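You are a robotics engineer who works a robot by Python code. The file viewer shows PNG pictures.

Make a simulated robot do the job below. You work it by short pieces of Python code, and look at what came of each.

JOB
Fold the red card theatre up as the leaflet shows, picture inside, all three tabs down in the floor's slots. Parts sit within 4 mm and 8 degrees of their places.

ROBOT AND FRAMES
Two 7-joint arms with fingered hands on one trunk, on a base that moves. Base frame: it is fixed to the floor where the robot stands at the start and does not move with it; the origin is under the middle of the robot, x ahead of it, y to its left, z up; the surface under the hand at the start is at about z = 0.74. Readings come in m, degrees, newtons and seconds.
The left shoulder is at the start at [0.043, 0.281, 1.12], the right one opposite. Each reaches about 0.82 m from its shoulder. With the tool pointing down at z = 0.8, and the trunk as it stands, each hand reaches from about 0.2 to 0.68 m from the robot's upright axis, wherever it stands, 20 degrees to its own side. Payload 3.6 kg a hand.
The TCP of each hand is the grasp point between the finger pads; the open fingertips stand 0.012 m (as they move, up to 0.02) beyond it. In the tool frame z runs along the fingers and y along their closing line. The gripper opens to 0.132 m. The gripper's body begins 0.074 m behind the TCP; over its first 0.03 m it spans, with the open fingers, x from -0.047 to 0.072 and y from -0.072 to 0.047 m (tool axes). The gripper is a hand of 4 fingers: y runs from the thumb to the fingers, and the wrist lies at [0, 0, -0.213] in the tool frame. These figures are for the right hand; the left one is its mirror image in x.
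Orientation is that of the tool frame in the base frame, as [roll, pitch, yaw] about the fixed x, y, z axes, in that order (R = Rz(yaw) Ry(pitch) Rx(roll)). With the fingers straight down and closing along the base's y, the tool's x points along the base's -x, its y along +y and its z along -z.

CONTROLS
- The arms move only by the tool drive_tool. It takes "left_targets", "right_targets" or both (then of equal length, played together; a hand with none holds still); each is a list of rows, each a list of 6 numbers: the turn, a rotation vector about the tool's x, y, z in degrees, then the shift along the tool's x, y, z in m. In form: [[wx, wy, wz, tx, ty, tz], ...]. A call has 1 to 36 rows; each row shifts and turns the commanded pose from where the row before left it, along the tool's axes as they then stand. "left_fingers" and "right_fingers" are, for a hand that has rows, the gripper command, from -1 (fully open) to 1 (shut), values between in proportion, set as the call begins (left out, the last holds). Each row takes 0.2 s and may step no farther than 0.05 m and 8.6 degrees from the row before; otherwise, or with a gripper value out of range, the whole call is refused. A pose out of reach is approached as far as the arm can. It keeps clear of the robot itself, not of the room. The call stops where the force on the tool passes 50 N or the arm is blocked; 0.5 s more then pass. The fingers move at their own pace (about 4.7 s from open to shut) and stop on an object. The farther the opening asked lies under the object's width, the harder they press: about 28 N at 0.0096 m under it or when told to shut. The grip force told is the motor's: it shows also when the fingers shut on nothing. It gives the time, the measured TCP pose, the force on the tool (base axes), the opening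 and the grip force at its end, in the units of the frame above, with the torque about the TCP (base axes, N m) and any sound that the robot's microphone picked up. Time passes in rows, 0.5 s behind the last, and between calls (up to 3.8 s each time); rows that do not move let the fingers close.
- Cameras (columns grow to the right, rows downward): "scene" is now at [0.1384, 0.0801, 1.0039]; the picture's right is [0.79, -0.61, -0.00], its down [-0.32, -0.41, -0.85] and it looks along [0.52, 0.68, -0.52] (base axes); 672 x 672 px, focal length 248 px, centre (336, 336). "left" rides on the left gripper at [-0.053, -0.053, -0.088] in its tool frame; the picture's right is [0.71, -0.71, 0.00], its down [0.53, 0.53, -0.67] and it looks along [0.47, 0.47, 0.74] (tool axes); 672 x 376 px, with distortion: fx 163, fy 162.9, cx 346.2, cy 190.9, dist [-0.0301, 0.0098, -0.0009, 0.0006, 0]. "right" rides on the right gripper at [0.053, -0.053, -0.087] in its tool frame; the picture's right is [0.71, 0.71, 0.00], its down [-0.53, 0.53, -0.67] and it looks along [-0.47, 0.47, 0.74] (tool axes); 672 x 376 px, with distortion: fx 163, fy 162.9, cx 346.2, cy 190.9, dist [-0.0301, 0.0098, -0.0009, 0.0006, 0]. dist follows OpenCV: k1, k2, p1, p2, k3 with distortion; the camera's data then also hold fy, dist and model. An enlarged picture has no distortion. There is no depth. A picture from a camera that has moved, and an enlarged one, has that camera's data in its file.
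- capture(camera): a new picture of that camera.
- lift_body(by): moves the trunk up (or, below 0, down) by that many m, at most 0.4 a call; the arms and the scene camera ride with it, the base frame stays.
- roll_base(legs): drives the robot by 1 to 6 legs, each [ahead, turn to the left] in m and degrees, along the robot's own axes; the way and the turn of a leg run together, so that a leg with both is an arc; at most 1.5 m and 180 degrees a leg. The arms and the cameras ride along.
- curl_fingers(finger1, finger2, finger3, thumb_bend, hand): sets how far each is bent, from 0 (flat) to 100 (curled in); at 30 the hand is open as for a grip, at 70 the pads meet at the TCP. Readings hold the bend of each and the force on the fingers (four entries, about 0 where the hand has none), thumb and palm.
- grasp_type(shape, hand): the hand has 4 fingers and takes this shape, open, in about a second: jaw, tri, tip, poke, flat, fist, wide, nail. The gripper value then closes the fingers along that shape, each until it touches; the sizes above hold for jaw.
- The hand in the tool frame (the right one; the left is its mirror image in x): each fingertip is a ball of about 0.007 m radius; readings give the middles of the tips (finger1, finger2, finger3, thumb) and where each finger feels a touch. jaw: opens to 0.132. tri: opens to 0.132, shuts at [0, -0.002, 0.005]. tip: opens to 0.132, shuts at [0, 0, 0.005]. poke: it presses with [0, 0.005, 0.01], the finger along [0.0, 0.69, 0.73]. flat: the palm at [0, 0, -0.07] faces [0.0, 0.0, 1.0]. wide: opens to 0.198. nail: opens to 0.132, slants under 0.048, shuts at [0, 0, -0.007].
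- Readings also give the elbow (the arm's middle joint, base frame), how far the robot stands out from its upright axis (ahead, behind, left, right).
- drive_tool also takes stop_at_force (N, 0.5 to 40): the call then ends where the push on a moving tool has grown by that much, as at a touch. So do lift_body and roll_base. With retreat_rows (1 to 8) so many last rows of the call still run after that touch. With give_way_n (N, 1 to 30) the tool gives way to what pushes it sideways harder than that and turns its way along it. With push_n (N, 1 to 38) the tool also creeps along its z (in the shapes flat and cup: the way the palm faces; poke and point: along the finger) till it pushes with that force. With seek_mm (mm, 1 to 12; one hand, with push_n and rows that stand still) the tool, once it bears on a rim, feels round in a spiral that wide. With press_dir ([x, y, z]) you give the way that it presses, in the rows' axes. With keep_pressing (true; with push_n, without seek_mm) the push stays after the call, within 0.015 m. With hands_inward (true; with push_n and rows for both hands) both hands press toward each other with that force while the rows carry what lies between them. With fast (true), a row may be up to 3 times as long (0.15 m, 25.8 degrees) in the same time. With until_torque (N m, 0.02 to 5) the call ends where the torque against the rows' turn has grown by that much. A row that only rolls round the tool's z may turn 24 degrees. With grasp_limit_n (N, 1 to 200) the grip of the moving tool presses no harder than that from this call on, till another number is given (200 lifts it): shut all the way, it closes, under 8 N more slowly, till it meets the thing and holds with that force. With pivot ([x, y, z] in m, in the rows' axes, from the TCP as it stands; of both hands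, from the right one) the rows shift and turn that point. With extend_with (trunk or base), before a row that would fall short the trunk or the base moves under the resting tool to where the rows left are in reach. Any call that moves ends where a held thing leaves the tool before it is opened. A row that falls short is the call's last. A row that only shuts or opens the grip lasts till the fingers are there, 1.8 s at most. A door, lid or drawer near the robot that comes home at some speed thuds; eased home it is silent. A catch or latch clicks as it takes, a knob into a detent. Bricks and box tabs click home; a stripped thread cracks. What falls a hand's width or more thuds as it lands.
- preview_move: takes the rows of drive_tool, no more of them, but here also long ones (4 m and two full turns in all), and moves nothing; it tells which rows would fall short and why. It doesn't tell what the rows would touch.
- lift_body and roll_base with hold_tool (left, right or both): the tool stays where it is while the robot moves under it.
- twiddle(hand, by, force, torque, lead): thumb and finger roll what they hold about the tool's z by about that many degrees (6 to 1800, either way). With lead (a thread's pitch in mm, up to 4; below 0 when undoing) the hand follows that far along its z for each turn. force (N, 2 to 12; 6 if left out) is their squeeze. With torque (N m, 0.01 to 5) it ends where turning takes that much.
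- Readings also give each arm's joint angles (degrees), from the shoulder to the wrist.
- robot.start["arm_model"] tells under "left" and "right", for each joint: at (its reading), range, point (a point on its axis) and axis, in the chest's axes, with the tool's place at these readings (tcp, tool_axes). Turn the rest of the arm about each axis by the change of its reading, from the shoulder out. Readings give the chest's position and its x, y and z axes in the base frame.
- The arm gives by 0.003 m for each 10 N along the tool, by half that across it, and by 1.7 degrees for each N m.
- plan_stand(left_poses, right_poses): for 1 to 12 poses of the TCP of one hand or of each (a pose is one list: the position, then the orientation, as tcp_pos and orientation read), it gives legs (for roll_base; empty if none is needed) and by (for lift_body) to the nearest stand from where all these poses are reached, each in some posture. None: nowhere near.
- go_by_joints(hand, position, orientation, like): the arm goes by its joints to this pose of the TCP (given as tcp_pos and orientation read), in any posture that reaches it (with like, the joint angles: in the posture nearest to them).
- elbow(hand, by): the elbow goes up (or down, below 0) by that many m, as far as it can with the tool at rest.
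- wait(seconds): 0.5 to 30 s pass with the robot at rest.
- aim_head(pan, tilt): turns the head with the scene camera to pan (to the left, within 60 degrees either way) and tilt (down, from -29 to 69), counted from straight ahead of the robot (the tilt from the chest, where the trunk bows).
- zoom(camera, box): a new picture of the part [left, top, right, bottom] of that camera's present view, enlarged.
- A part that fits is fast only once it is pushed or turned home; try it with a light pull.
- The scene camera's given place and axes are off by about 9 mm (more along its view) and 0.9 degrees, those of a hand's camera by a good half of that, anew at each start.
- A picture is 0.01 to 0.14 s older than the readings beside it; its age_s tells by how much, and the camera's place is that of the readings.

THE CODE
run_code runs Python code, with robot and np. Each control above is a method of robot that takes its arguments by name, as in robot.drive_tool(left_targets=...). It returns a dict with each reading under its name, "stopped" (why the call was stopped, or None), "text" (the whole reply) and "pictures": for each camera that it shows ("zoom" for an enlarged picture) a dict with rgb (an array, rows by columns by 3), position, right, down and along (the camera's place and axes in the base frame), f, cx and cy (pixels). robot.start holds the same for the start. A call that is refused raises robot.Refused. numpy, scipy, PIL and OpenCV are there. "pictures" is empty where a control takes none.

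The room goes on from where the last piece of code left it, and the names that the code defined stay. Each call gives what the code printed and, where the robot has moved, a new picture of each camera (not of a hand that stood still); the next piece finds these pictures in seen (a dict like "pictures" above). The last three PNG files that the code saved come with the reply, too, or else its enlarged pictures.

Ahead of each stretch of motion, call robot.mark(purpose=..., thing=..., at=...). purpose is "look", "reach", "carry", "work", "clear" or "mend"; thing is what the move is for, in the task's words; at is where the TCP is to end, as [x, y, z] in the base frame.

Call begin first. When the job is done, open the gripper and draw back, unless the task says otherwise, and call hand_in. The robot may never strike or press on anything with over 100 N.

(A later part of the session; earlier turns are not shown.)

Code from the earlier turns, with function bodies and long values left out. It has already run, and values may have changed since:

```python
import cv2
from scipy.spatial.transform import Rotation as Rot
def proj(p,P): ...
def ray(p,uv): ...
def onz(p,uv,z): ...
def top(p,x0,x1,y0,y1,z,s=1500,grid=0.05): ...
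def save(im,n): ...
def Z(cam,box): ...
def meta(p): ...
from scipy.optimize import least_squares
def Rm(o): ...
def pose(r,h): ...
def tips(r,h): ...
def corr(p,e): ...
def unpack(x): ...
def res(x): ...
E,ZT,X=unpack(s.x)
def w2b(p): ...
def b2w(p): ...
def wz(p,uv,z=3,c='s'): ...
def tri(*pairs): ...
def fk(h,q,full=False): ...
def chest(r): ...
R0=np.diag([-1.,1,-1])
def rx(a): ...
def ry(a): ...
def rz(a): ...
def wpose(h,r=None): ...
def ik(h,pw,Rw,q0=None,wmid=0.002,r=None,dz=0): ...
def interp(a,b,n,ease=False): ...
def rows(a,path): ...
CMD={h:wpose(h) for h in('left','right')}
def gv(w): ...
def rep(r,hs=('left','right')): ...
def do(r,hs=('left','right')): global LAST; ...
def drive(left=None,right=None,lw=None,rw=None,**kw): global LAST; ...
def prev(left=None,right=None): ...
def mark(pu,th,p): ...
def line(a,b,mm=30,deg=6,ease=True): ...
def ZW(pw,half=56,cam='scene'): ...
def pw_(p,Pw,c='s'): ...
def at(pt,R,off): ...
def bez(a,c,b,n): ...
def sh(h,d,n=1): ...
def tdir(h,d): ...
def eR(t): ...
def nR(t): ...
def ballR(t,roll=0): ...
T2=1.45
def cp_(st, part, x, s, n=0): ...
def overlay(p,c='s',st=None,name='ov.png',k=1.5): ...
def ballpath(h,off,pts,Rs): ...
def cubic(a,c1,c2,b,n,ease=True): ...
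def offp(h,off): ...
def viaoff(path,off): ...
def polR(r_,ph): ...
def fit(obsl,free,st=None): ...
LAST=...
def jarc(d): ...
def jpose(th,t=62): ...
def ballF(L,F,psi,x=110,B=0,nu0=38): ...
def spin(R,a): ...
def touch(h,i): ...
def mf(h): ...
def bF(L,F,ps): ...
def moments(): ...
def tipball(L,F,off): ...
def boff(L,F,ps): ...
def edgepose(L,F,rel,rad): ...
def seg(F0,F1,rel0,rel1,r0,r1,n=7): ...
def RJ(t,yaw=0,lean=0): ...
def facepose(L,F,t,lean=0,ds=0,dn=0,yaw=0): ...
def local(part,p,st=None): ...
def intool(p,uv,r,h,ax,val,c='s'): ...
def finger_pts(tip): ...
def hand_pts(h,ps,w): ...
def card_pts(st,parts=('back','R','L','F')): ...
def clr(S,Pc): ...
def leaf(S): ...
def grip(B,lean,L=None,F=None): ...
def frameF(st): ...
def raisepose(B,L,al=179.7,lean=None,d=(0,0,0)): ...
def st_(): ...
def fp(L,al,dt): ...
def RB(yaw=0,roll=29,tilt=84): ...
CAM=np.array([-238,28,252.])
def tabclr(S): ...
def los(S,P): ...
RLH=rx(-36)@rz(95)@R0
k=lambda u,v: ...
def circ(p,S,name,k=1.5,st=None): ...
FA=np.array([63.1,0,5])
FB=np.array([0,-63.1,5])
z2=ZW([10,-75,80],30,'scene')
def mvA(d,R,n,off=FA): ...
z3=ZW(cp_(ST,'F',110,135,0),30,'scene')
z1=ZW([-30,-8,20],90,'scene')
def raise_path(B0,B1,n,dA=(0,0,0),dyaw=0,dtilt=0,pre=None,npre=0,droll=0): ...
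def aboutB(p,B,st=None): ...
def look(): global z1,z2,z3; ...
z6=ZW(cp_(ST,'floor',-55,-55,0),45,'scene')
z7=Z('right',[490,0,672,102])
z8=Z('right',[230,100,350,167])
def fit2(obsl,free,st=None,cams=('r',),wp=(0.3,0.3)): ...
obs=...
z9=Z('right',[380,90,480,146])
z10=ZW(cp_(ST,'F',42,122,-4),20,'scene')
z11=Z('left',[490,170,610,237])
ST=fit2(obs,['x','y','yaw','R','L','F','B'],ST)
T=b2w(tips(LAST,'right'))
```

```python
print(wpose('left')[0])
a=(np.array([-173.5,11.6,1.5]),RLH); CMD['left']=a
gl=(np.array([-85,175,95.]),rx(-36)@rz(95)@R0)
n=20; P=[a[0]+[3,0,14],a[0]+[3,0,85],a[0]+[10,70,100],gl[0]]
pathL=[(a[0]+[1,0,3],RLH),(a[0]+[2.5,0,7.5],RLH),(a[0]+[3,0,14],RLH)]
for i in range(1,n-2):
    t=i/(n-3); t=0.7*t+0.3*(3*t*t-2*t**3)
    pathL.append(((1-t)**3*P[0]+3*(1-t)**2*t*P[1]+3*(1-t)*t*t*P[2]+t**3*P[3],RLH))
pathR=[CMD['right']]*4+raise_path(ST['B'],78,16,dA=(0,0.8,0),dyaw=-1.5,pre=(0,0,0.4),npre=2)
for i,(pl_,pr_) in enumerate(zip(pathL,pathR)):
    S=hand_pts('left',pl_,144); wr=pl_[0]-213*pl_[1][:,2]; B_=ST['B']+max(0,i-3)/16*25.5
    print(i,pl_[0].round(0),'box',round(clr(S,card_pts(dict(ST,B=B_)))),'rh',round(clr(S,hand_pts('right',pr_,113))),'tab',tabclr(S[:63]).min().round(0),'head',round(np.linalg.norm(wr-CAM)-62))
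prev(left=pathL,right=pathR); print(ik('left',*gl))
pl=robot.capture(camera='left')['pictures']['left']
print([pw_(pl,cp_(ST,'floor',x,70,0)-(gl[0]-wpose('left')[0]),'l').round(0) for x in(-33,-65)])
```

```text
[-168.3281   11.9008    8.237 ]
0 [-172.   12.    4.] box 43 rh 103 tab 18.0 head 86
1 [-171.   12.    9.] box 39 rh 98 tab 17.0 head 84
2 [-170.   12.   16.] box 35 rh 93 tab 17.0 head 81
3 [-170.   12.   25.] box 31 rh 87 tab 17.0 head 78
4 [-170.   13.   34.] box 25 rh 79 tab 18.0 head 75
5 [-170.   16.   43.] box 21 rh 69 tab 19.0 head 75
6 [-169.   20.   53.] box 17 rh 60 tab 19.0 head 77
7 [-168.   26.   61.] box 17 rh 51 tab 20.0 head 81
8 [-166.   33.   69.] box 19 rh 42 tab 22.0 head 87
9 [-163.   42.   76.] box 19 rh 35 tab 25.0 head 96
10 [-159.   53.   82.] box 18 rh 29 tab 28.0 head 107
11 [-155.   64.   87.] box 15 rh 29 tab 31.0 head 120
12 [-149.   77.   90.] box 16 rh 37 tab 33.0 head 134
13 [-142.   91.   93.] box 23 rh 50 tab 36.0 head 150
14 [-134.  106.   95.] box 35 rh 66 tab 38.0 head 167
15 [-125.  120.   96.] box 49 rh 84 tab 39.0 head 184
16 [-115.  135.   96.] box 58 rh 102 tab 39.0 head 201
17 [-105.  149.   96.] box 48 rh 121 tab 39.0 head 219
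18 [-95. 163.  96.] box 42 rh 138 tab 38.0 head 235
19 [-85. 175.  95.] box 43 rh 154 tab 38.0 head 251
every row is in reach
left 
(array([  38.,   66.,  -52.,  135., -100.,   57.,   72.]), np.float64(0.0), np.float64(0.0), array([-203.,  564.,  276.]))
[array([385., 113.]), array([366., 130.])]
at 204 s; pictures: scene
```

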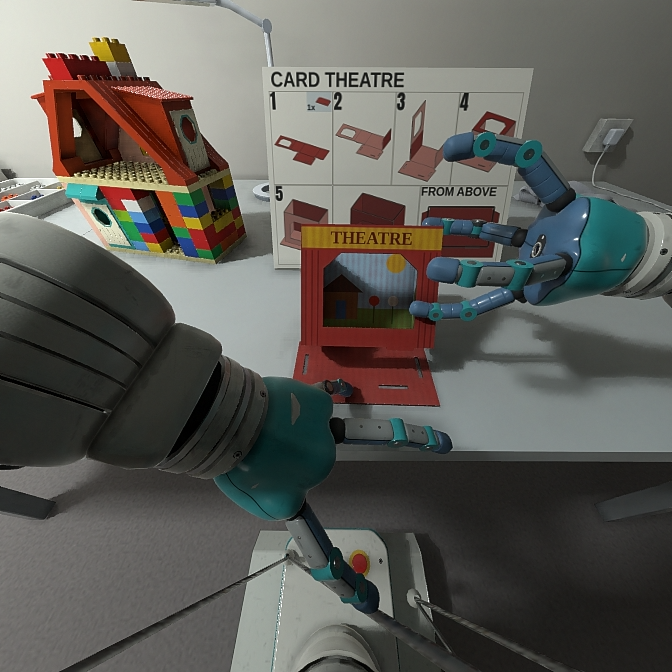

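```python
pathR=[CMD['right']]*3+pathR
mark('work','theatre box (raise it about the floor crease; left hand lets go of the floor)',pathR[-1][0])
r=drive(left=pathL,right=pathR); st_(); ST.update(B=78)
def look():
    global z1,z6,z7,z12
    T=b2w(tips(LAST,'right')); print('A',local('F',T[0]),'B',local('R',T[3]),touch('right',0),touch('right',3))
    z1=ZW([-50,-10,65],115,'scene'); save(cv2.resize(z1['rgb'],None,fx=1.5,fy=1.5,interpolation=cv2.INTER_CUBIC),'a.png')
    z6=ZW(cp_(ST,'floor',-72,-50,0),42,'scene'); save(z6['rgb'],'b.png')
    z7=ZW(cp_(ST,'floor',-58,-70,4),80,'right'); z12=ZW(cp_(ST,'floor',-52,70,4),56,'left'); save(np.vstack([z7['rgb'],z12['rgb']]),'c.png')
look()
```

```text
t 209.9 stopped: None
left p [-83.9 174.9  92. ] cmd [-85. 175.  95.] dR [0.1 0.1 0.1] F [-0.6  0.6  0.2] T [ 0.02 -0.02  0.02] w 0.1398 ff [0.0, 0.1, 0.0, 0.1, 0.0, 0.0]
   tips [[-90.8, 236.4, 45.6], [-162.5, 167.4, 95.2], [-77.0, 110.5, 136.3], [-5.2, 179.8, 86.6]] q [56.0, 72.7, -74.3, 135.5, -99.3, 42.2, 75.8] elb [-173.  562.  344.]
right p [-96.4 -57.  123.6] cmd [-96.2 -58.5 122. ] dR [-0.4 -0.3  0.2] F [-1.2 -0.2  2.7] T [-0.05 -0.07  0.  ] w 0.1125 ff [1.5, 0.0, 0.1, 0.0, 3.0, 0.1]
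   tips [[-77.5, -51.5, 62.5], [-153.9, -37.1, 106.4], [-113.1, -52.8, 184.7], [-36.0, -65.8, 141.2]] q [-11.1, 23.2, -18.0, 121.9, -74.8, 52.9, -5.8] elb [-413. -371.   82.]
{'right_touch': [[0.0668, -0.006, 0.0039], None, None, [0.0041, -0.0607, -0.0015]], "left joints allow a turn about the tool's z of": [250.0, -100.0], "right joints allow a turn about the tool's z of": [300.0, -170.0]}
L [-0.56  0.58  0.2 ] [ 0.02 -0.02  0.02] R [-1.2  -0.17  2.7 ] [1.5, 0.0, 0.1, 0.0, 3.0, 0.1]
A [ 43.6 117.3  -8.9] B [129.3  64.2   6.2] [ 6.6 -2.6 -1. ] [-3. -7. -5.]
at 210 s; pictures: scene, right, left, a.png, b.png, c.png
```

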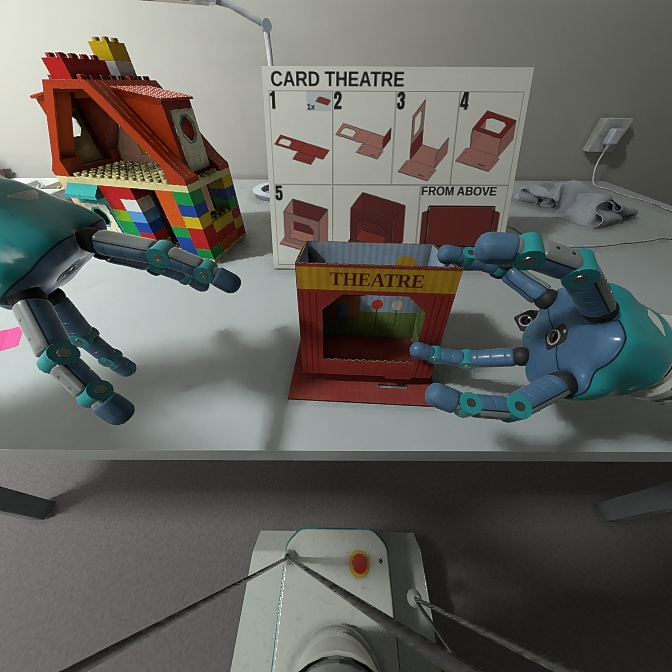

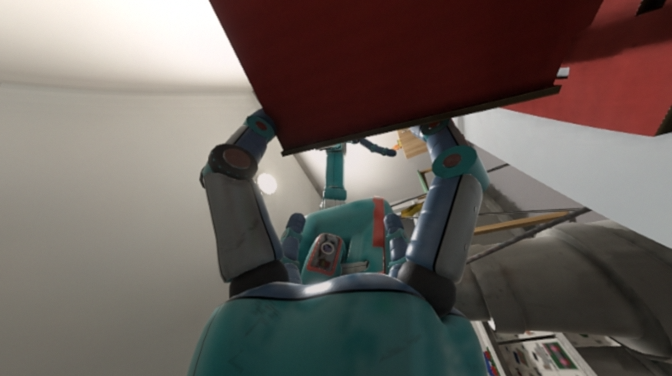

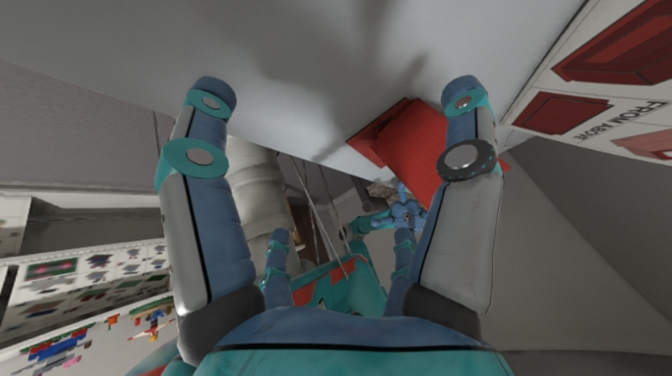

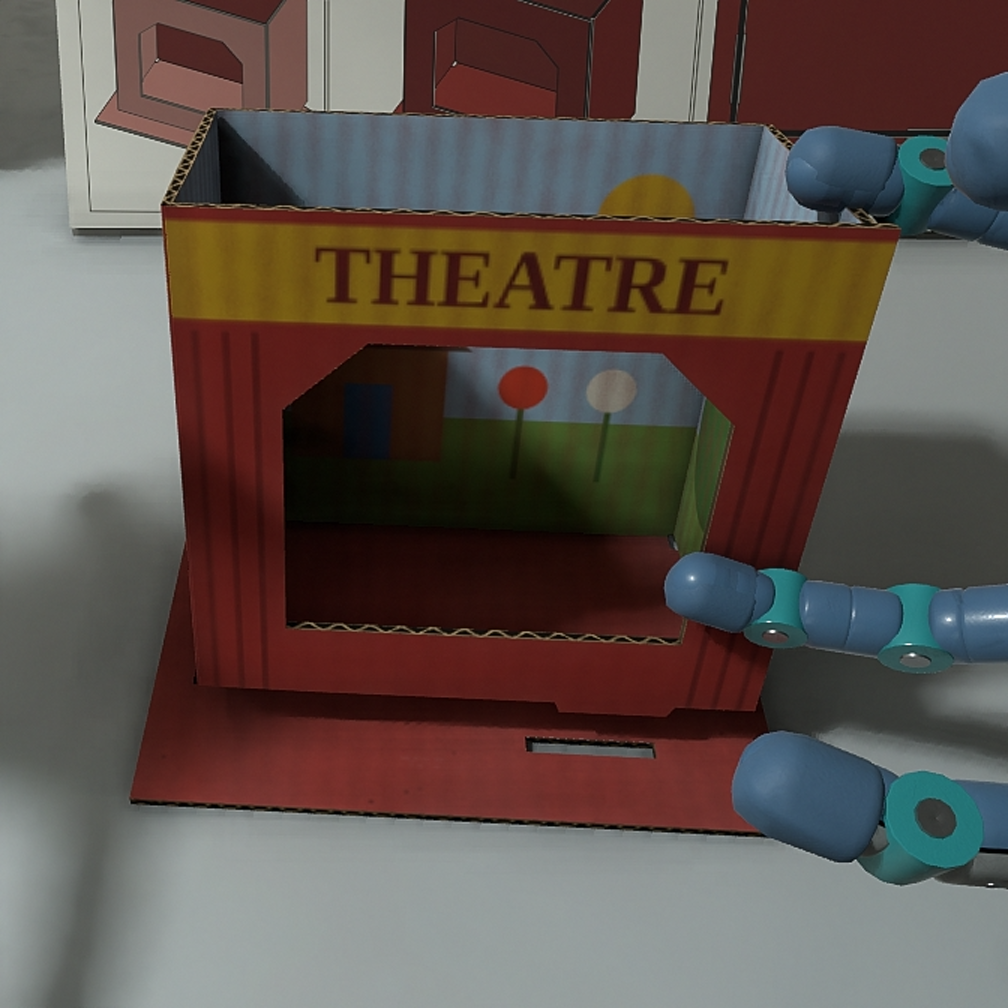

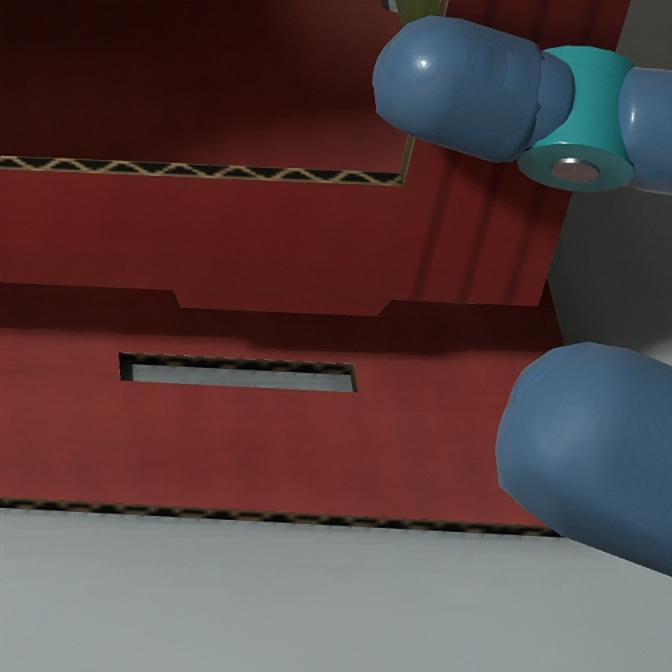

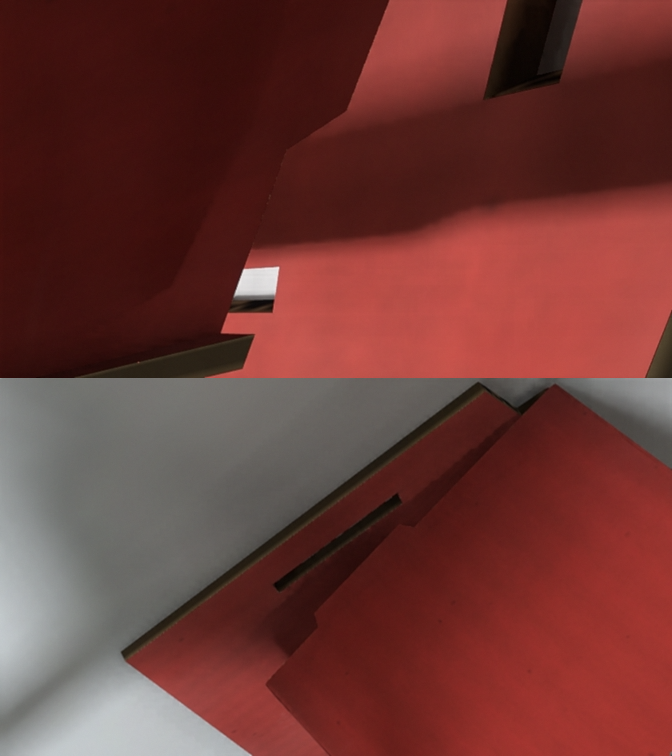

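```python
zl=ZW(cp_(ST,'L',125,50,0),24,'scene'); save(zl['rgb'],'a.png')
zr=ZW(cp_(ST,'R',125,50,0),24,'scene'); save(zr['rgb'],'b.png')
zf=ZW(cp_(ST,'floor',-80,65,0),30,'scene'); save(zf['rgb'],'c.png')
```

```text
at 210 s; pictures: a.png, b.png, c.png
```

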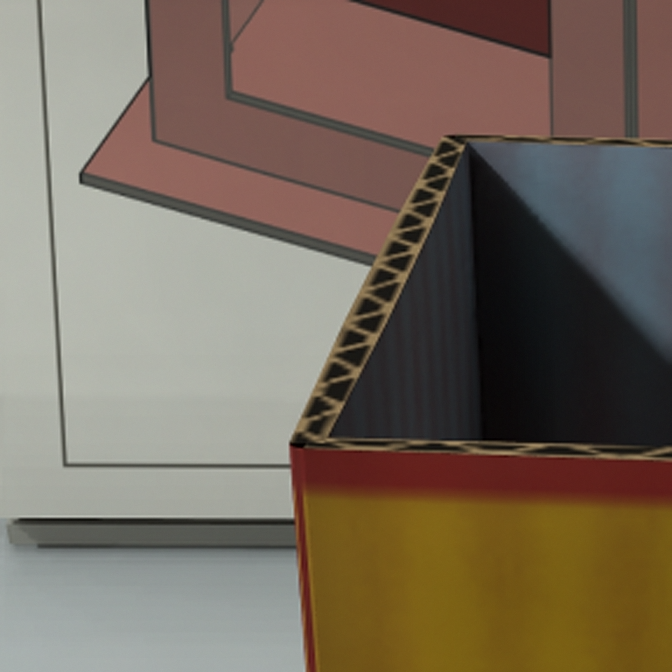

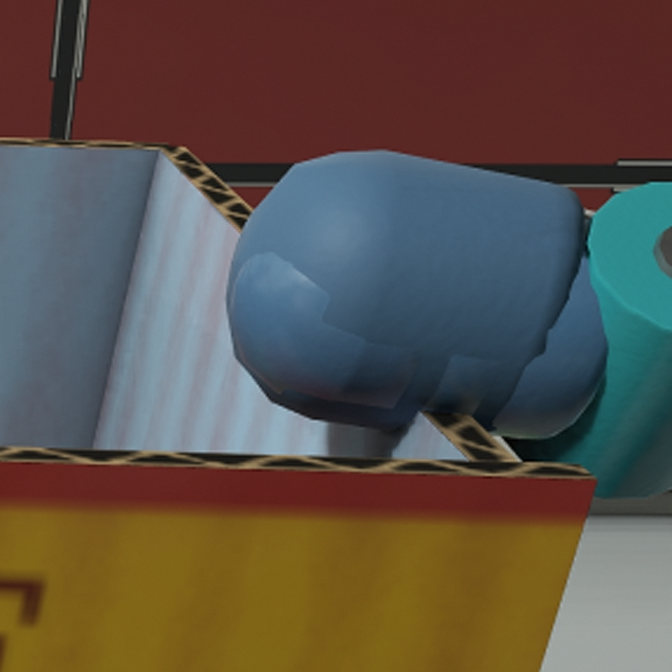

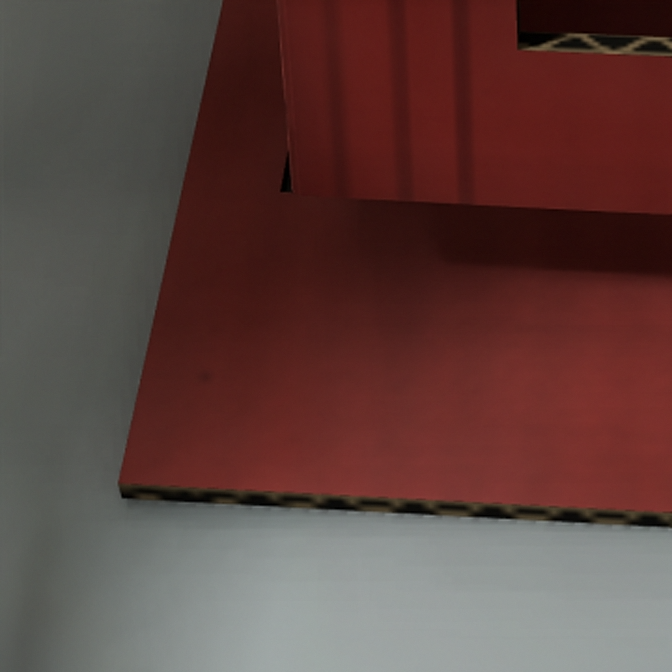

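```python
obs=[('s',zl,[(('L',125.2,0,-T2),(443,136)),(('L',125.2,1.45,T2),(467,140)),(('L',125.2,80.1,-T2),(290,443)),(('L',125.2,78.65,T2),(329,438)),(('F',125.2,0,-T2),(304,447))]),
('s',zr,[(('R',125.2,1.45,T2),(161,151)),(('R',125.2,0,-T2),(184,147)),(('R',125.2,78.3,T2),(472,460)),(('R',125.2,78.3,-T2),(521,461)),(('F',125.2,140.3,-T2),(597,479)),(('F',125.2,140.3,T2),(581,464))]),
('s',zf,[(('floor',-101.7,83.2,T2),(119,484)),(('floor',-65.4,72.4,T2),(281,191)),(('F',22.5,22.2,-T2),(519,50))]),
('s',z6,[(('floor',-82,-52.2,T2),(358,392)),(('floor',-82,-18.2,T2),(120,380)),(('floor',-77.3,-18.2,T2),(118,352)),(('floor',-77.3,-52.2,T2),(353,364)),(('F',2.3,140.3,-T2),(540,307)),(('F',22.5,118.3,-T2),(405,186)),(('floor',-101.7,-60,T2),('floor',-101.7,0,T2),(545,526))]),
('r',z7,[(('F',2.3,140.3,T2),(255,334)),(('F',2.3,140.3,-T2),(243,369)),(('R',2.3,78.3,-T2),(221,333)),(('R',2.3,64.2,-T2),(287,150)),(('R',-0.8,63,-T2),(347,110)),(('floor',-82,-52.2,T2),(273,312)),(('floor',-65.4,-67.8,T2),(484,99)),(('floor',-65.4,-72.5,T2),(560,82))]),
('l',z12,[(('floor',-101.7,83.2,T2),(126,659-378)),(('floor',-11.8,83.2,T2),(484,390-378)),(('floor',-65.4,72.4,T2),(273,584-378)),(('floor',-65.4,67.7,T2),(280,591-378)),(('floor',-33.6,72.4,T2),(397,493-378)),(('floor',-33.6,67.7,T2),(402,501-378)),(('L',2.3,0,-T2),(553,384-378)),(('L',2.3,80.1,-T2),(267,683-378)),(('L',-0.8,63,-T2),(315,616-378)),(('L',-0.8,37.3,-T2),(402,525-378))])]
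_=fit(obs[:4],['x','y','yaw','R','L','F','B'],ST)
_=fit2(obs,['x','y','yaw','R','L','F','B','z','roll','pitch'],ST,cams=('r','l'))
ST=fit2(obs,['x','y','yaw','R','L','F','B'],ST,cams=('r','l'))
print(local('F',cp_(ST,'R',50,78.3,0)))
T=b2w(tips(LAST,'right')); print('A',local('F',T[0]),'B',local('R',T[3]),local('F',offp('right',FA)[0]),local('R',offp('right',FB)[0]))
```

```text
{'x': 2.59, 'y': -6.18, 'yaw': -2.95, 'R': 90.99, 'L': 92.25, 'F': 87.81, 'B': 77.57, 'z': 0, 'roll': 0, 'pitch': 0} res [-2.6  6.   7.5  6.8 -4.9 -2.4  6.9 -3.6  0.3  1.2 -9.8  3.7  0.   4.5 -0.2  0.9  0.2  1.7  0.1  1.6 -2.2  1.2  0.7 -2.   2.1 -1.4 -0.4 -3.9  1.2 -0.5  1.1
 -0.5  1.1 -0.2  1.4 -0.5 -0.2  0.4  0.7 -0.  -1.5]
{'x': 2.51, 'y': -6.14, 'yaw': -2.98, 'R': 91.06, 'L': 92.34, 'F': 87.78, 'B': 77.53, 'z': 0.44, 'roll': -0.03, 'pitch': -0.23} cam [ 1.7  2.7  1.5  3.6  0.2 -6.  -0.  -0.1  0.3 -3.2  3.1 -0.4] sd [0.12 0.08 0.07 0.08 0.07 0.08 0.1  0.06 0.05 0.12] res [-5.   2.5  5.1  3.3 -7.2 -1.9  4.7 -3.1 -2.   1.8 -7.6 -0.3  2.4  0.5  0.3  0.9  0.8  1.8  3.5  1.1  1.2  0.5 -0.3 -1.7  1.2 -1.9 -0.4 -3.8  0.9 -0.4  0.7
 -0.4  0.7 -0.2  1.2 -0.4  0.4 -0.2  1.3 -0.3 -0.9 -0.1 -1.5 -1.6 -2.1 -0.8  0.2  4.1 -1.3 -2.8  8.6 -1.6  1.3  1.8 -1.7  0.2 -3.2 -0.7  1.2  0.4  0.1  0.2
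 -1.4  0.3  0.   1.1 -2.3  1.2  0.4 -1.2  1.   1.  -0.3 -1.   1.  -1.2  0.2  0.5  0.8  0.5  1.1  0.1 -1.8 -0.  -0.   0.1 -1.   0.9 -0.1]
{'x': 2.61, 'y': -6.16, 'yaw': -2.95, 'R': 90.99, 'L': 92.28, 'F': 87.78, 'B': 77.58, 'z': 0, 'roll': 0, 'pitch': 0} cam [ 1.6  2.4  1.8  3.6  0.6 -5.4 -0.1 -0.2  0.2 -3.3  3.2 -0.2] sd [0.07 0.05 0.03 0.05 0.05 0.05 0.03] res [ -2.8   5.9   7.3   6.8  -4.6  -2.3   7.3  -3.4   0.7   1.3 -10.    3.7  -0.2   4.5  -0.4   1.1  -0.    2.    0.3   1.8  -1.9   1.4   0.5  -2.2   1.9  -1.6
  -0.2  -3.9   1.   -0.6   0.9  -0.6   0.9  -0.2   1.2  -0.5  -0.2   0.3   0.8  -0.   -1.5  -0.9  -0.5  -2.2  -1.1   0.8  -0.2   4.6  -1.8  -2.3   8.   -0.9
   1.7   1.1  -1.9  -0.6  -3.7  -0.7   1.3   0.5   0.1   0.3  -1.3   0.3   0.1   1.2  -2.3   1.2   0.5  -1.2   1.1   0.8  -0.5  -1.2   0.8  -1.2   0.1   0.5
   0.7   0.6   1.1   0.2  -1.6  -0.   -0.1   0.1  -1.    0.9  -0.1]
[ 50.  135.5   1.6]
A [ 42.9 116.2  -9.1] B [128.9  64.8   7.3] [ 42.3 117.4  -8.9] [126.9  64.4   4.4]
at 210 s; pictures: none, as the robot has not moved
```

```python
print(pw_(zf,cp_(ST,'floor',-50,83.2,T2),'s'),pw_(zf,cp_(ST,'floor',-30,83.2,T2),'s'))
CMD['left']=(np.array([-84.2,175,92.3]),RLH)
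S84=dict(ST,B=84)
RH=rx(-10)@rz(90)@R0; F3=np.array([47,0,5.])
gl=at(cp_(S84,'L',116,60,15),RH,F3); a=CMD['left']; n=20
P=[a[0],a[0]+[5,0,75],gl[0]+[0,0,75],gl[0]]; rv=Rot.from_matrix(a[1].T@gl[1]).as_rotvec(); pathL=[]
for i in range(1,n+1):
    t=i/n; t=0.6*t+0.4*(3*t*t-2*t**3); u=min(1,i/n/0.8); u=0.5*u+0.5*(3*u*u-2*u**3)
    pathL.append(((1-t)**3*P[0]+3*(1-t)**2*t*P[1]+3*(1-t)*t*t*P[2]+t**3*P[3],a[1]@Rot.from_rotvec(rv*u).as_matrix()))
DL=np.array([0.5,0,2.5])
pathR=raise_path(ST['B'],84,8,dA=(0,0,0.3))
for i,ps in enumerate(pathL):
    w=max(80,144-5*i); S=hand_pts('left',ps,w); S2=hand_pts('left',ps,max(80,144-10*i)); Pc=card_pts(dict(ST,B=min(84,77.6+i)))
    print(i,ps[0].round(0),(ps[0]+ps[1]@[w/2+7,0,5]).round(0),'box',round(clr(S,Pc)),round(clr(S2,Pc)),'rh',round(clr(S,hand_pts('right',pathR[-1],113))))
prev(left=pathL,right=pathR)
```

```text
[208.1759  73.1653] [237.2232 -60.6422]
0 [-84. 175. 100.] [-77. 107. 141.] box 45 45 rh 159
1 [-83. 174. 108.] [-77. 108. 146.] box 45 47 rh 158
2 [-81. 172. 116.] [-76. 107. 151.] box 44 47 rh 157
3 [-80. 169. 125.] [-75. 106. 157.] box 43 47 rh 156
4 [-77. 166. 133.] [-73. 103. 162.] box 42 47 rh 154
5 [-75. 161. 141.] [-71. 100. 167.] box 41 47 rh 151
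6 [-72. 156. 148.] [-68.  96. 171.] box 40 46 rh 149
7 [-68. 149. 154.] [-66.  91. 174.] box 40 44 rh 145
8 [-65. 143. 159.] [-62.  86. 175.] box 38 41 rh 142
9 [-61. 135. 162.] [-59.  80. 176.] box 36 38 rh 139
10 [-57. 128. 164.] [-56.  75. 175.] box 34 35 rh 135
11 [-54. 122. 164.] [-53.  71. 173.] box 31 31 rh 130
12 [-51. 115. 162.] [-50.  67. 169.] box 27 27 rh 125
13 [-48. 110. 159.] [-48.  63. 164.] box 23 23 rh 120
14 [-46. 105. 154.] [-46.  58. 158.] box 18 18 rh 114
15 [-44. 101. 148.] [-44.  54. 152.] box 13 13 rh 109
16 [-43.  99. 142.] [-43.  52. 145.] box 9 9 rh 105
17 [-42.  97. 134.] [-42.  50. 138.] box 6 6 rh 102
18 [-42.  96. 127.] [-42.  49. 130.] box 6 6 rh 100
19 [-42.  96. 120.] [-42.  49. 123.] box 7 7 rh 99
every row is in reach
left
at 210 s; pictures: scene
```

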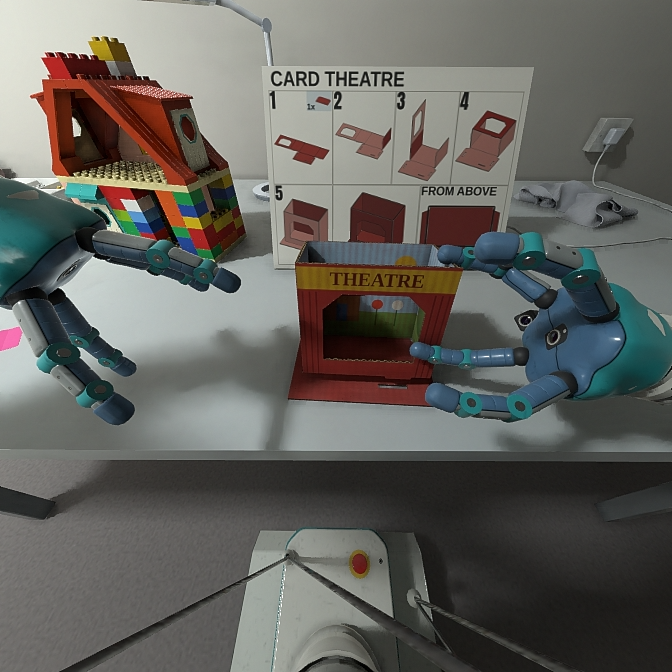

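```python
mark('reach','theatre left wall (guide its tab to the slot)',gl[0])
r=drive(left=pathL,right=pathR,lw=80*132/198); st_(); ST.update(B=84)
def look2():
    global z1,z6,z7,z12,zl,zr,zf
    T=b2w(tips(LAST,'right')); print('A',local('F',T[0]),'B',local('R',T[3]),touch('right',0),touch('right',3),'H',local('L',b2w(tips(LAST,'left'))[2]),touch('left',2))
    z1=ZW([-50,-10,65],115,'scene'); overlay(z1,name='a.png')
    z6=ZW(cp_(ST,'floor',-72,-50,0),42,'scene'); zf=ZW(cp_(ST,'floor',-80,65,0),30,'scene')
    zl=ZW(cp_(ST,'L',125,50,0),28,'scene'); zr=ZW(cp_(ST,'R',125,50,0),28,'scene')
    z7=ZW(cp_(ST,'floor',-68,-70,4),80,'right'); z12=ZW(cp_(ST,'floor',-52,70,4),56,'left')
    save(zl['rgb'],'b.png'); save(zr['rgb'],'c.png')
def more(): save(zf['rgb'],'a.png'); save(z6['rgb'],'b.png'); save(np.vstack([z7['rgb'],z12['rgb']]),'c.png')
look2()
```

```text
t 214.4 stopped: None
left p [-41.1  95.8 121.5] cmd [-41.5  96.  119.8] dR [ 0.  -0.1  0.1] F [-0.2  0.1  0.8] T [ 0.01 -0.    0.02] w 0.0791 ff [0.0, 0.0, 0.0, 0.1, 0.0, 0.0]
   tips [[-40.8, 140.5, 109.0], [-87.9, 94.5, 116.3], [-40.4, 48.4, 125.0], [5.4, 94.6, 116.5]] q [81.6, 43.5, -79.4, 121.2, -97.5, 72.8, 94.6] elb [-51. 418. 370.]
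right p [-110.8  -57.   111.1] cmd [-109.6  -57.8  110.6] dR [-0.5 -0.  -0.2] F [-1.2 -0.1  3.8] T [-0.04 -0.15 -0.02] w 0.1128 ff [0.4, 0.0, 0.1, 0.0, 3.0, 0.0]
   tips [[-84.7, -51.3, 53.6], [-166.1, -36.9, 87.7], [-134.0, -52.2, 170.1], [-53.3, -66.9, 135.3]] q [-14.2, 21.8, -18.1, 121.0, -73.5, 54.9, -16.3] elb [-432. -366.   85.]
{'right_touch': [[0.0674, -0.006, 0.0035], None, None, [0.0038, -0.0611, -0.0014]], "left joints allow a turn about the tool's z of": [260.0, -80.0], "right joints allow a turn about the tool's z of": [310.0, -160.0]}
L [-0.19  0.06  0.8 ] [ 0.01 -0.    0.02] R [-1.17 -0.08  3.8 ] [0.4, 0.0, 0.1, 0.0, 3.0, 0.0]
A [ 43.  116.3  -9.9] B [127.6  66.5   5.3] [ 5.9 -3.7 -2.1] [-1.6 -6.  -5. ] H [118.1  59.1  15.4] None
at 214 s; pictures: scene, right, left, a.png, b.png, c.png
```

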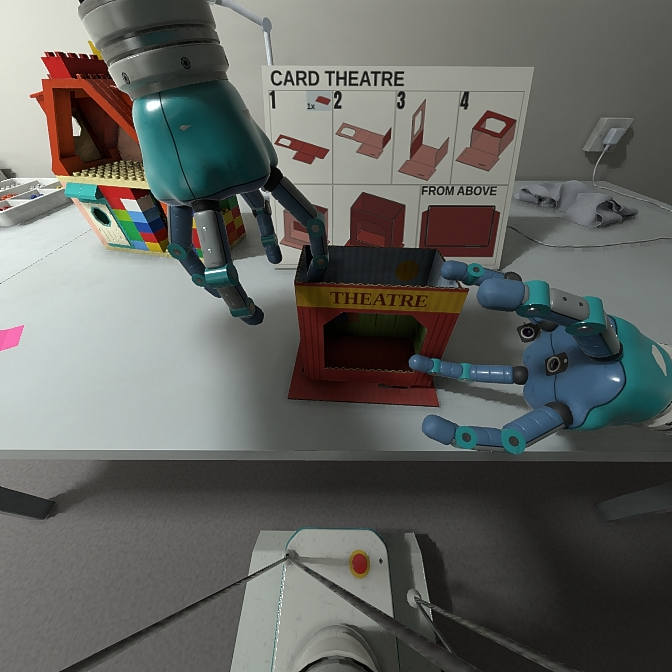

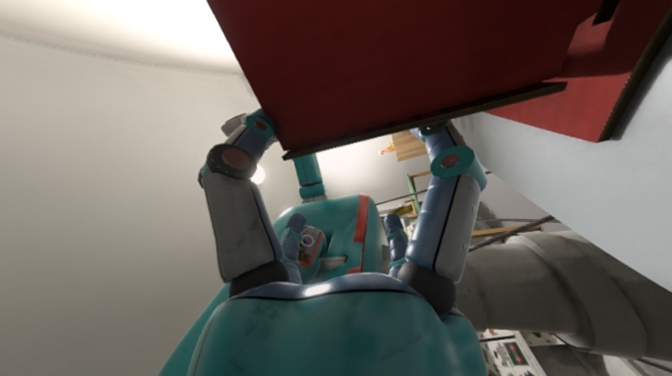

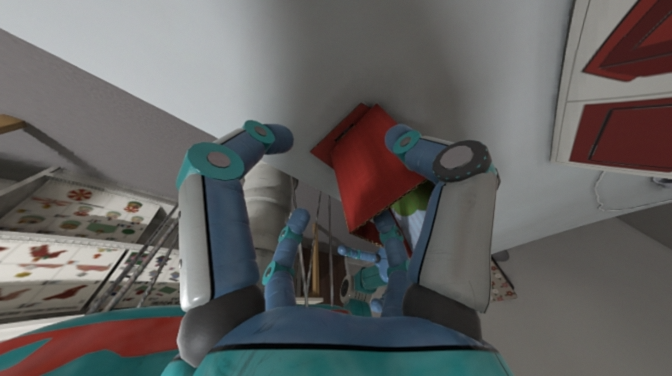

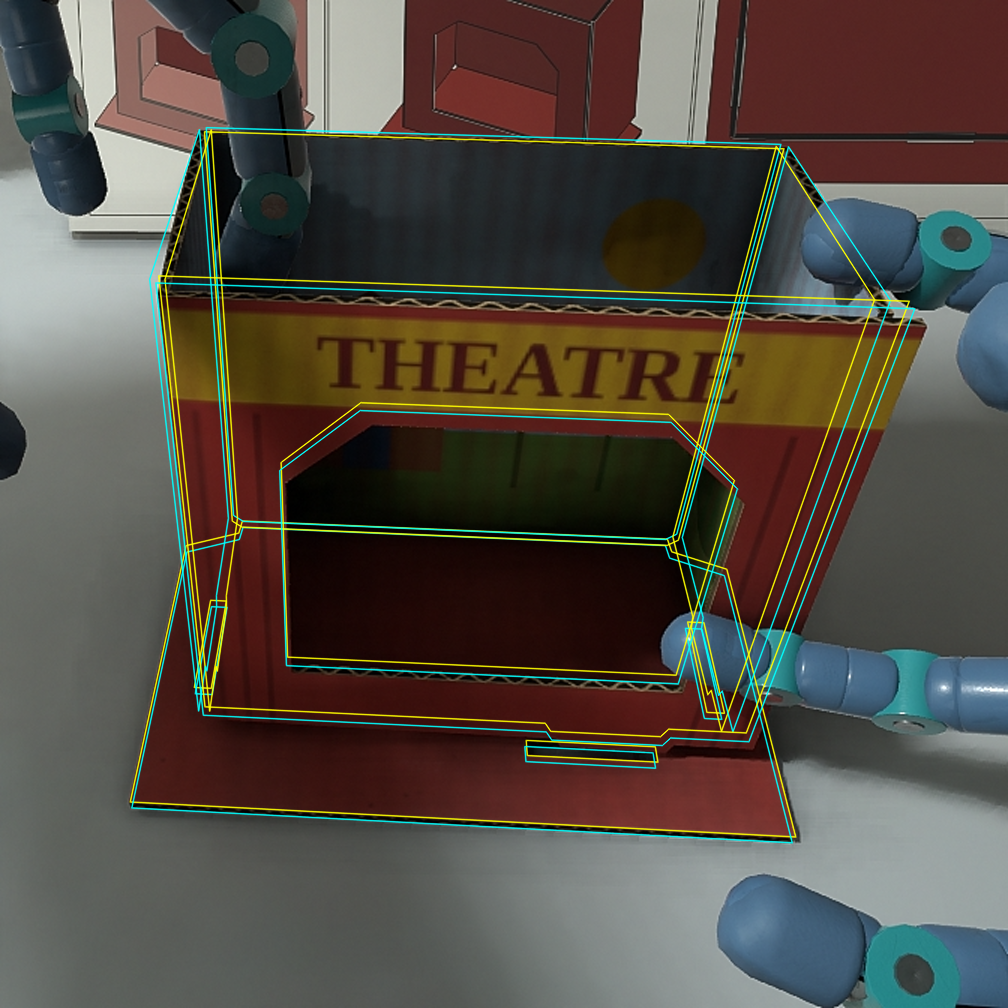

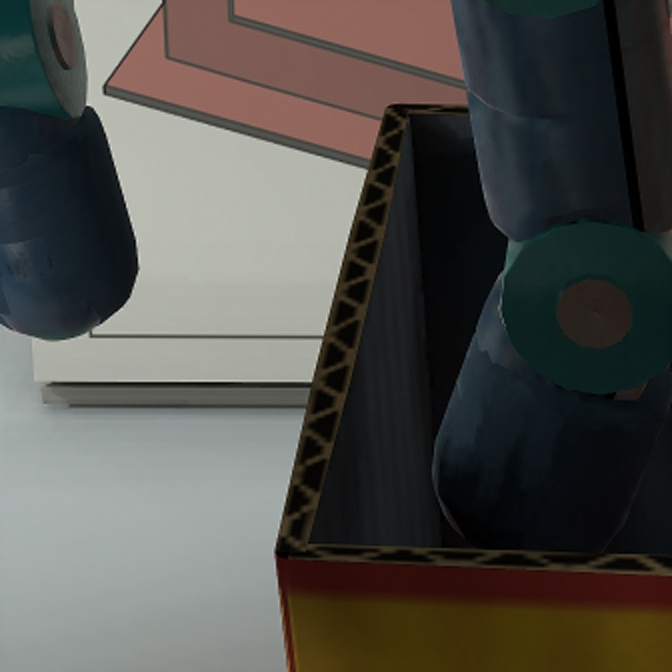

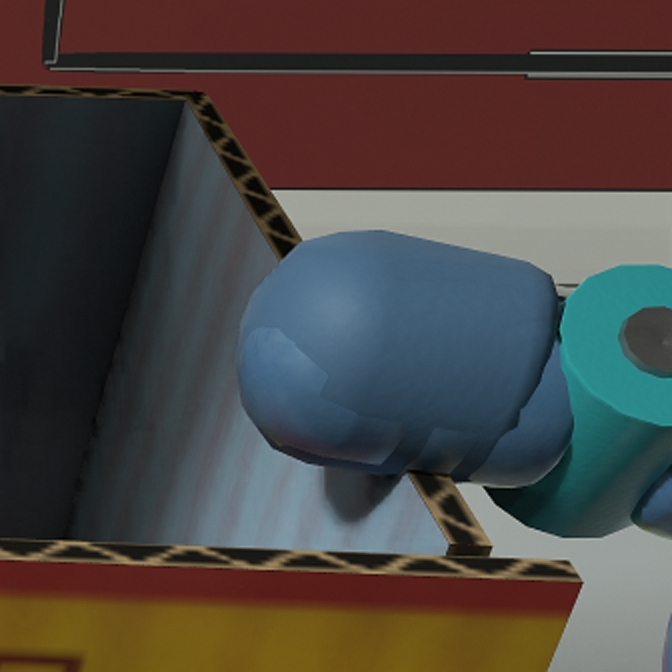

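```python
more()
```

```text
at 214 s; pictures: a.png, b.png, c.png
```

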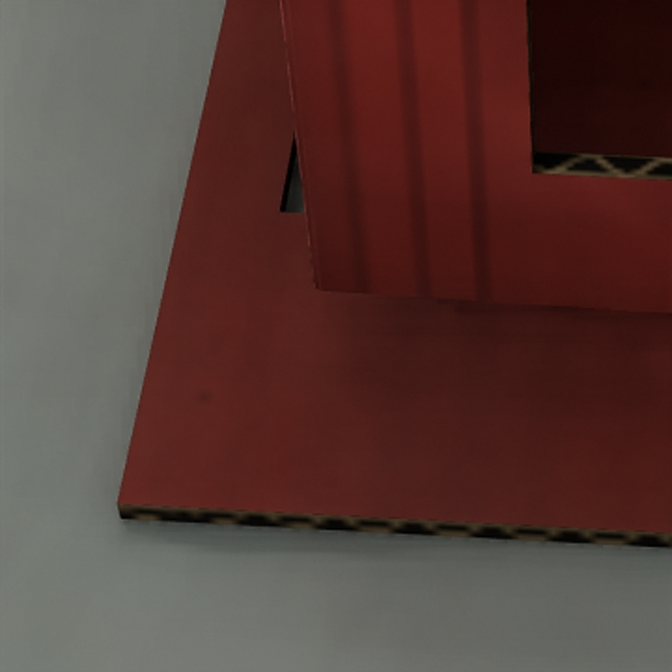

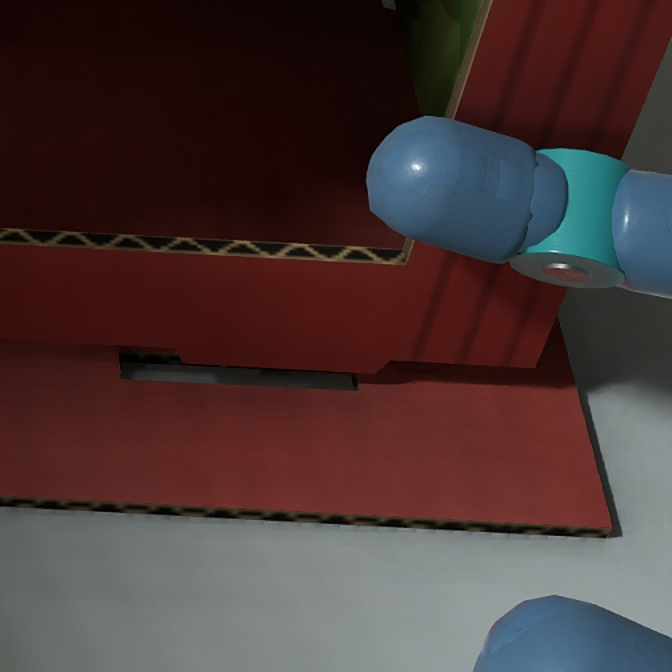

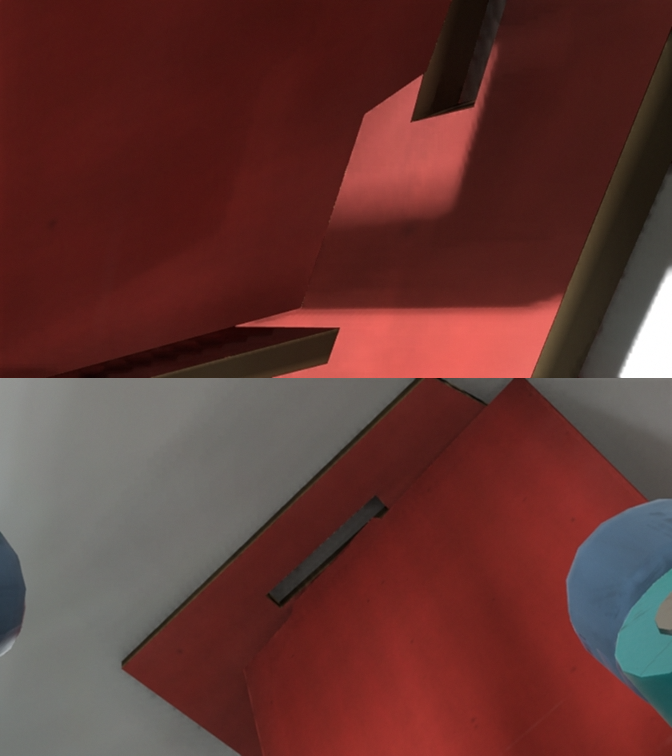

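```python
obs=[('s',zl,[(('L',125.2,0,-T2),(386,107)),(('L',125.2,1.45,T2),(409,110)),(('L',125.2,80.1,-T2),(276,551)),(('L',125.2,78.65,T2),(311,544)),(('F',125.2,0,-T2),(290,560))]),
('s',zr,[(('R',125.2,1.45,T2),(187,99)),(('R',125.2,0,-T2),(206,96)),(('R',125.2,78.3,T2),(448,543)),(('R',125.2,78.3,-T2),(491,545)),(('F',125.2,140.3,-T2),(584,582)),(('F',125.2,140.3,T2),(568,560))]),
('s',zf,[(('floor',-101.7,83.2,T2),(118,504)),(('floor',-65.4,72.4,T2),(281,212)),(('F',22.5,22.2,-T2),(533,174)),(('F',2.3,0,-T2),(318,290)),(('floor',-101.7,83.2,T2),('floor',-20,83.2,T2),(225,0))]),
('s',z6,[(('floor',-82,-52.2,T2),(359,391)),(('floor',-82,-18.2,T2),(121,379)),(('floor',-77.3,-18.2,T2),(119,351)),(('F',2.3,140.3,-T2),(536,368)),(('F',22.5,118.3,-T2),(406,264)),(('floor',-101.7,-83.2,T2),(611,528))]),
('r',z7,[(('F',2.3,140.3,T2),(339,328)),(('F',2.3,140.3,-T2),(327,365)),(('R',2.3,78.3,-T2),(301,308)),(('R',2.3,64.2,-T2),(364,114)),(('R',-0.8,63,-T2),(423,73)),(('floor',-65.4,-67.8,T2),(411,122)),(('floor',-65.4,-72.5,T2),(474,106)),(('floor',-101.7,-83.2,T2),('floor',-20,-83.2,T2),(531,376)),(('floor',-101.7,-83.2,T2),('floor',-20,-83.2,T2),(670,32))]),
('l',z12,[(('floor',-101.7,83.2,T2),(124,666-378)),(('floor',-65.4,72.4,T2),(267,596-378)),(('floor',-65.4,67.7,T2),(280,607-378)),(('floor',-33.6,72.4,T2),(377,496-378)),(('floor',-33.6,67.7,T2),(389,508-378)),(('L',2.3,80.1,-T2),(245,670-378))])]
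_=fit(obs[:4],['x','y','yaw','R','L','F','B'],ST)
_=fit2(obs,['x','y','yaw','R','L','F','B','z','roll','pitch'],ST,cams=('r','l'))
ST=fit2(obs,['x','y','yaw','R','L','F','B'],ST,cams=('r','l'))
print(local('F',cp_(ST,'R',50,78.3,0)))
T=b2w(tips(LAST,'right')); print('A',local('F',T[0]),'B',local('R',T[3]),local('F',offp('right',FA)[0]),local('R',offp('right',FB)[0]),'H',local('L',b2w(tips(LAST,'left'))[2]),local('L',offp('left',F3)[0]))
circ(zl,[np.r_[b2w(tips(LAST,'left'))[2],7]],'a.png')
```

```text
{'x': 2.57, 'y': -6.13, 'yaw': -2.92, 'R': 90.66, 'L': 93.43, 'F': 86.04, 'B': 85.12, 'z': 0, 'roll': 0, 'pitch': 0} res [-2.6  4.5  5.6  7.9 -5.2 -1.8  4.4 -4.8 -2.1 -0.4 -9.   4.7  1.7  2.4 -0.4  1.7  0.4  1.4 -1.4  0.  -0.2  0.   0.5 -1.   1.  -1.7  0.7 -3.3  3.7  1.9 -2.5
  0.8 -1.   0.4 -0.9  0.3 -0.6  0.8  0.7  2.5  0.8  0.4 -1.5]
{'x': 2.48, 'y': -5.98, 'yaw': -2.89, 'R': 90.54, 'L': 93.48, 'F': 85.94, 'B': 85.41, 'z': 0.28, 'roll': 0.01, 'pitch': 0.21} cam [ 2.3  3.7  3.7  9.5 -2.6 -6.8  0.7  0.  -0.2 -1.6  0.   0.6] sd [0.1  0.08 0.06 0.07 0.06 0.07 0.08 0.07 0.04 0.09] res [-4.9  2.8  3.3  6.2 -6.6 -1.5  3.1 -4.5 -3.4 -0.  -9.   3.   1.8  0.6  2.7  1.9  3.5  1.6  1.1  1.1  2.3  1.  -1.6 -3.3 -0.7 -3.7  0.2 -2.9  3.   2.1 -0.5
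  0.9 -2.8  0.1 -2.6  0.1 -2.3  1.1  1.2  2.8  1.3  1.2 -3.5  0.4 -1.7 -1.1 -2.3 -2.5  2.2  1.3  0.9 -3.4  9.7  0.8 -2.7  2.6 -6.7  0.4 -1.5 -0.7  1.8  0.3
 -1.5  1.9  0.3 -1.3 -1.   0.8  2.2 -0.9 -1.9  0.7  1.1  1.1  2.9 -0.8 -2.1  0.2  0.  -0.  -0.5  0.   0.2]
{'x': 2.75, 'y': -6.01, 'yaw': -2.9, 'R': 90.4, 'L': 93.51, 'F': 85.85, 'B': 85.16, 'z': 0, 'roll': 0, 'pitch': 0} cam [ 3.3  3.8  3.6  9.2 -2.5 -8.7  0.7  0.2 -0.2 -1.2 -0.   0.7] sd [0.07 0.05 0.03 0.05 0.05 0.05 0.02] res [ -3.9   4.1   4.2   7.4  -5.   -1.5   4.6  -4.6  -1.9  -0.1 -10.7   4.1  -0.    1.7   2.7   1.9   3.5   1.5  -0.8   2.    0.4   2.   -0.2  -2.4   0.2  -3.
   0.8  -3.8   3.9   1.   -1.4  -0.2  -2.2  -0.5  -2.   -0.5  -1.7   0.8   1.3   2.5   1.4  -0.7  -2.8  -0.6  -1.7  -2.1  -2.7  -1.6   0.5   1.7   0.9  -4.2
  10.5   0.7  -2.4   2.8  -6.6  -0.4  -2.2  -0.7   1.5   0.3  -1.7   1.9   0.2  -1.4  -1.    0.7   2.2  -0.7  -1.2   1.    1.1   1.1   2.8  -0.8  -2.6   0.2
   0.1  -0.1  -0.4  -0.    0.2]
[ 50.  134.5   3.2]
A [ 44.8 114.8  -7.9] B [128.9  64.    5.9] [ 44.1 115.9  -7.4] [128.2  62.5   4.9] H [119.3  57.1  14.4] [117.2  58.   14. ]
at 214 s; pictures: a.png
```

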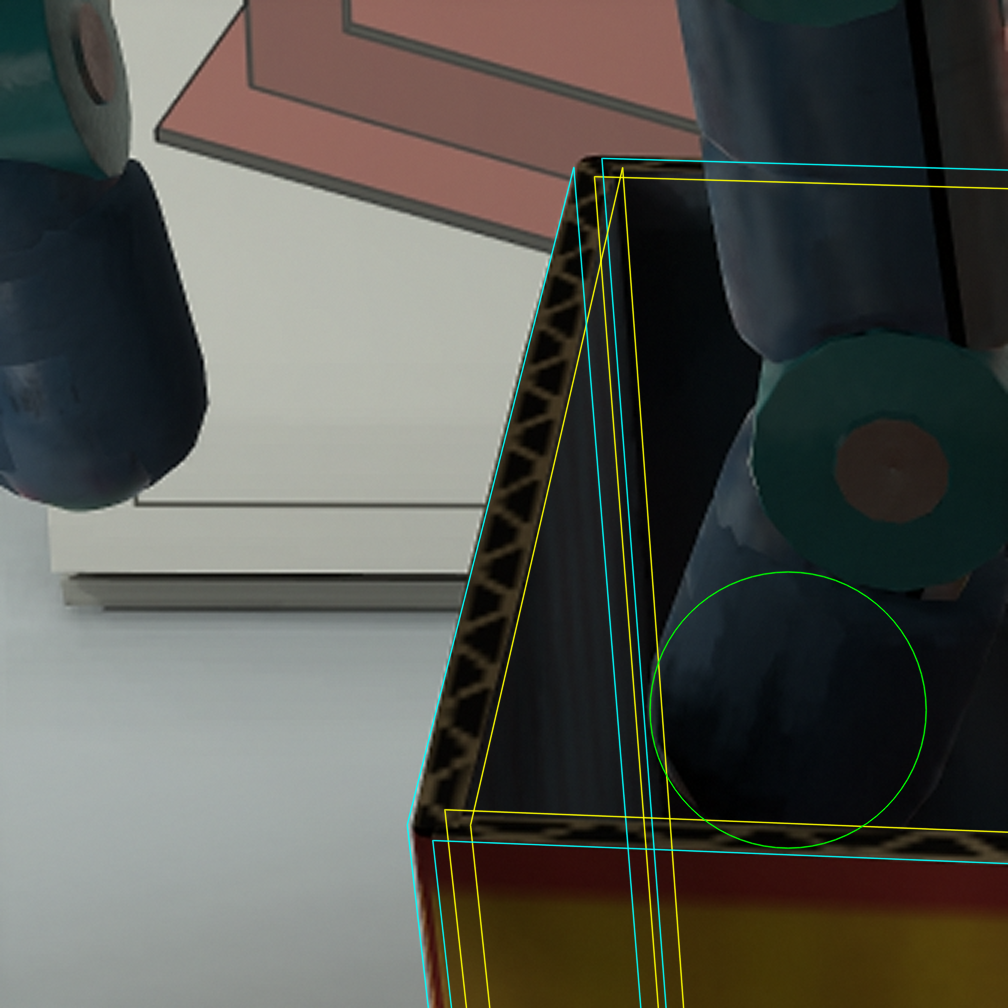

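```python
Q=rz(ST['yaw'])
pl_=sh('left',Q@[0,9.4,-2],6); pr_=sh('right',Q@[0,-0.6,0],6)
mark('work','theatre left wall (guide its tab over the slot)',pl_[-1][0])
r=drive(left=pl_,right=pr_); st_(); ST.update(L=90,F=89.7,R=90); look2()
```

```text
t 216.1 stopped: None
left p [-40.5 104.6 118.2] cmd [-41.1 105.4 117.8] dR [ 0.1 -0.1  0.1] F [-0.2 -1.1  0.4] T [ 0.02 -0.02 -0.01] w 0.0802 ff [0.0, 0.0, 1.0, 0.0, 0.1, 0.0]
   tips [[-40.2, 149.3, 105.8], [-87.3, 103.3, 113.0], [-40.2, 55.8, 122.3], [6.0, 103.4, 113.2]] q [80.9, 45.3, -79.4, 122.0, -97.6, 72.5, 93.5] elb [-52. 428. 370.]
right p [-109.5  -56.9  111.9] cmd [-109.7  -58.4  110.6] dR [-0.5  0.1  0. ] F [-1.2 -0.4  2.9] T [-0.02 -0.2   0.01] w 0.1124 ff [0.7, 0.1, 0.0, 0.0, 3.6, 0.0]
   tips [[-83.4, -51.2, 54.3], [-164.9, -37.1, 88.6], [-132.5, -52.3, 170.9], [-51.8, -66.7, 136.0]] q [-14.0, 21.8, -18.0, 120.8, -73.4, 55.0, -16.3] elb [-427. -365.   85.]
{'left_touch': [None, None, [0.0429, -0.0004, 0.0035], None], 'right_touch': [[0.0655, -0.0069, 0.0057], None, None, [0.0027, -0.0612, -0.0028]], "left joints allow a turn about the tool's z of": [260.0, -80.0], "right joints allow a turn about the tool's z of": [310.0, -160.0]}
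L [-0.21 -1.08  0.4 ] [ 0.02 -0.02 -0.01] R [-1.16 -0.39  2.9 ] [0.7, 0.1, 0.0, 0.0, 3.6, 0.0]
A [ 45.6 119.5  -7.2] B [129.7  62.6   6.6] [ 6.5 -1.8  0.2] [-2.2 -7.3 -4.1] H [116.5  56.1  10.5] [ 0.2  6.  -0.1]
at 216 s; pictures: scene, left, a.png, b.png, c.png
```

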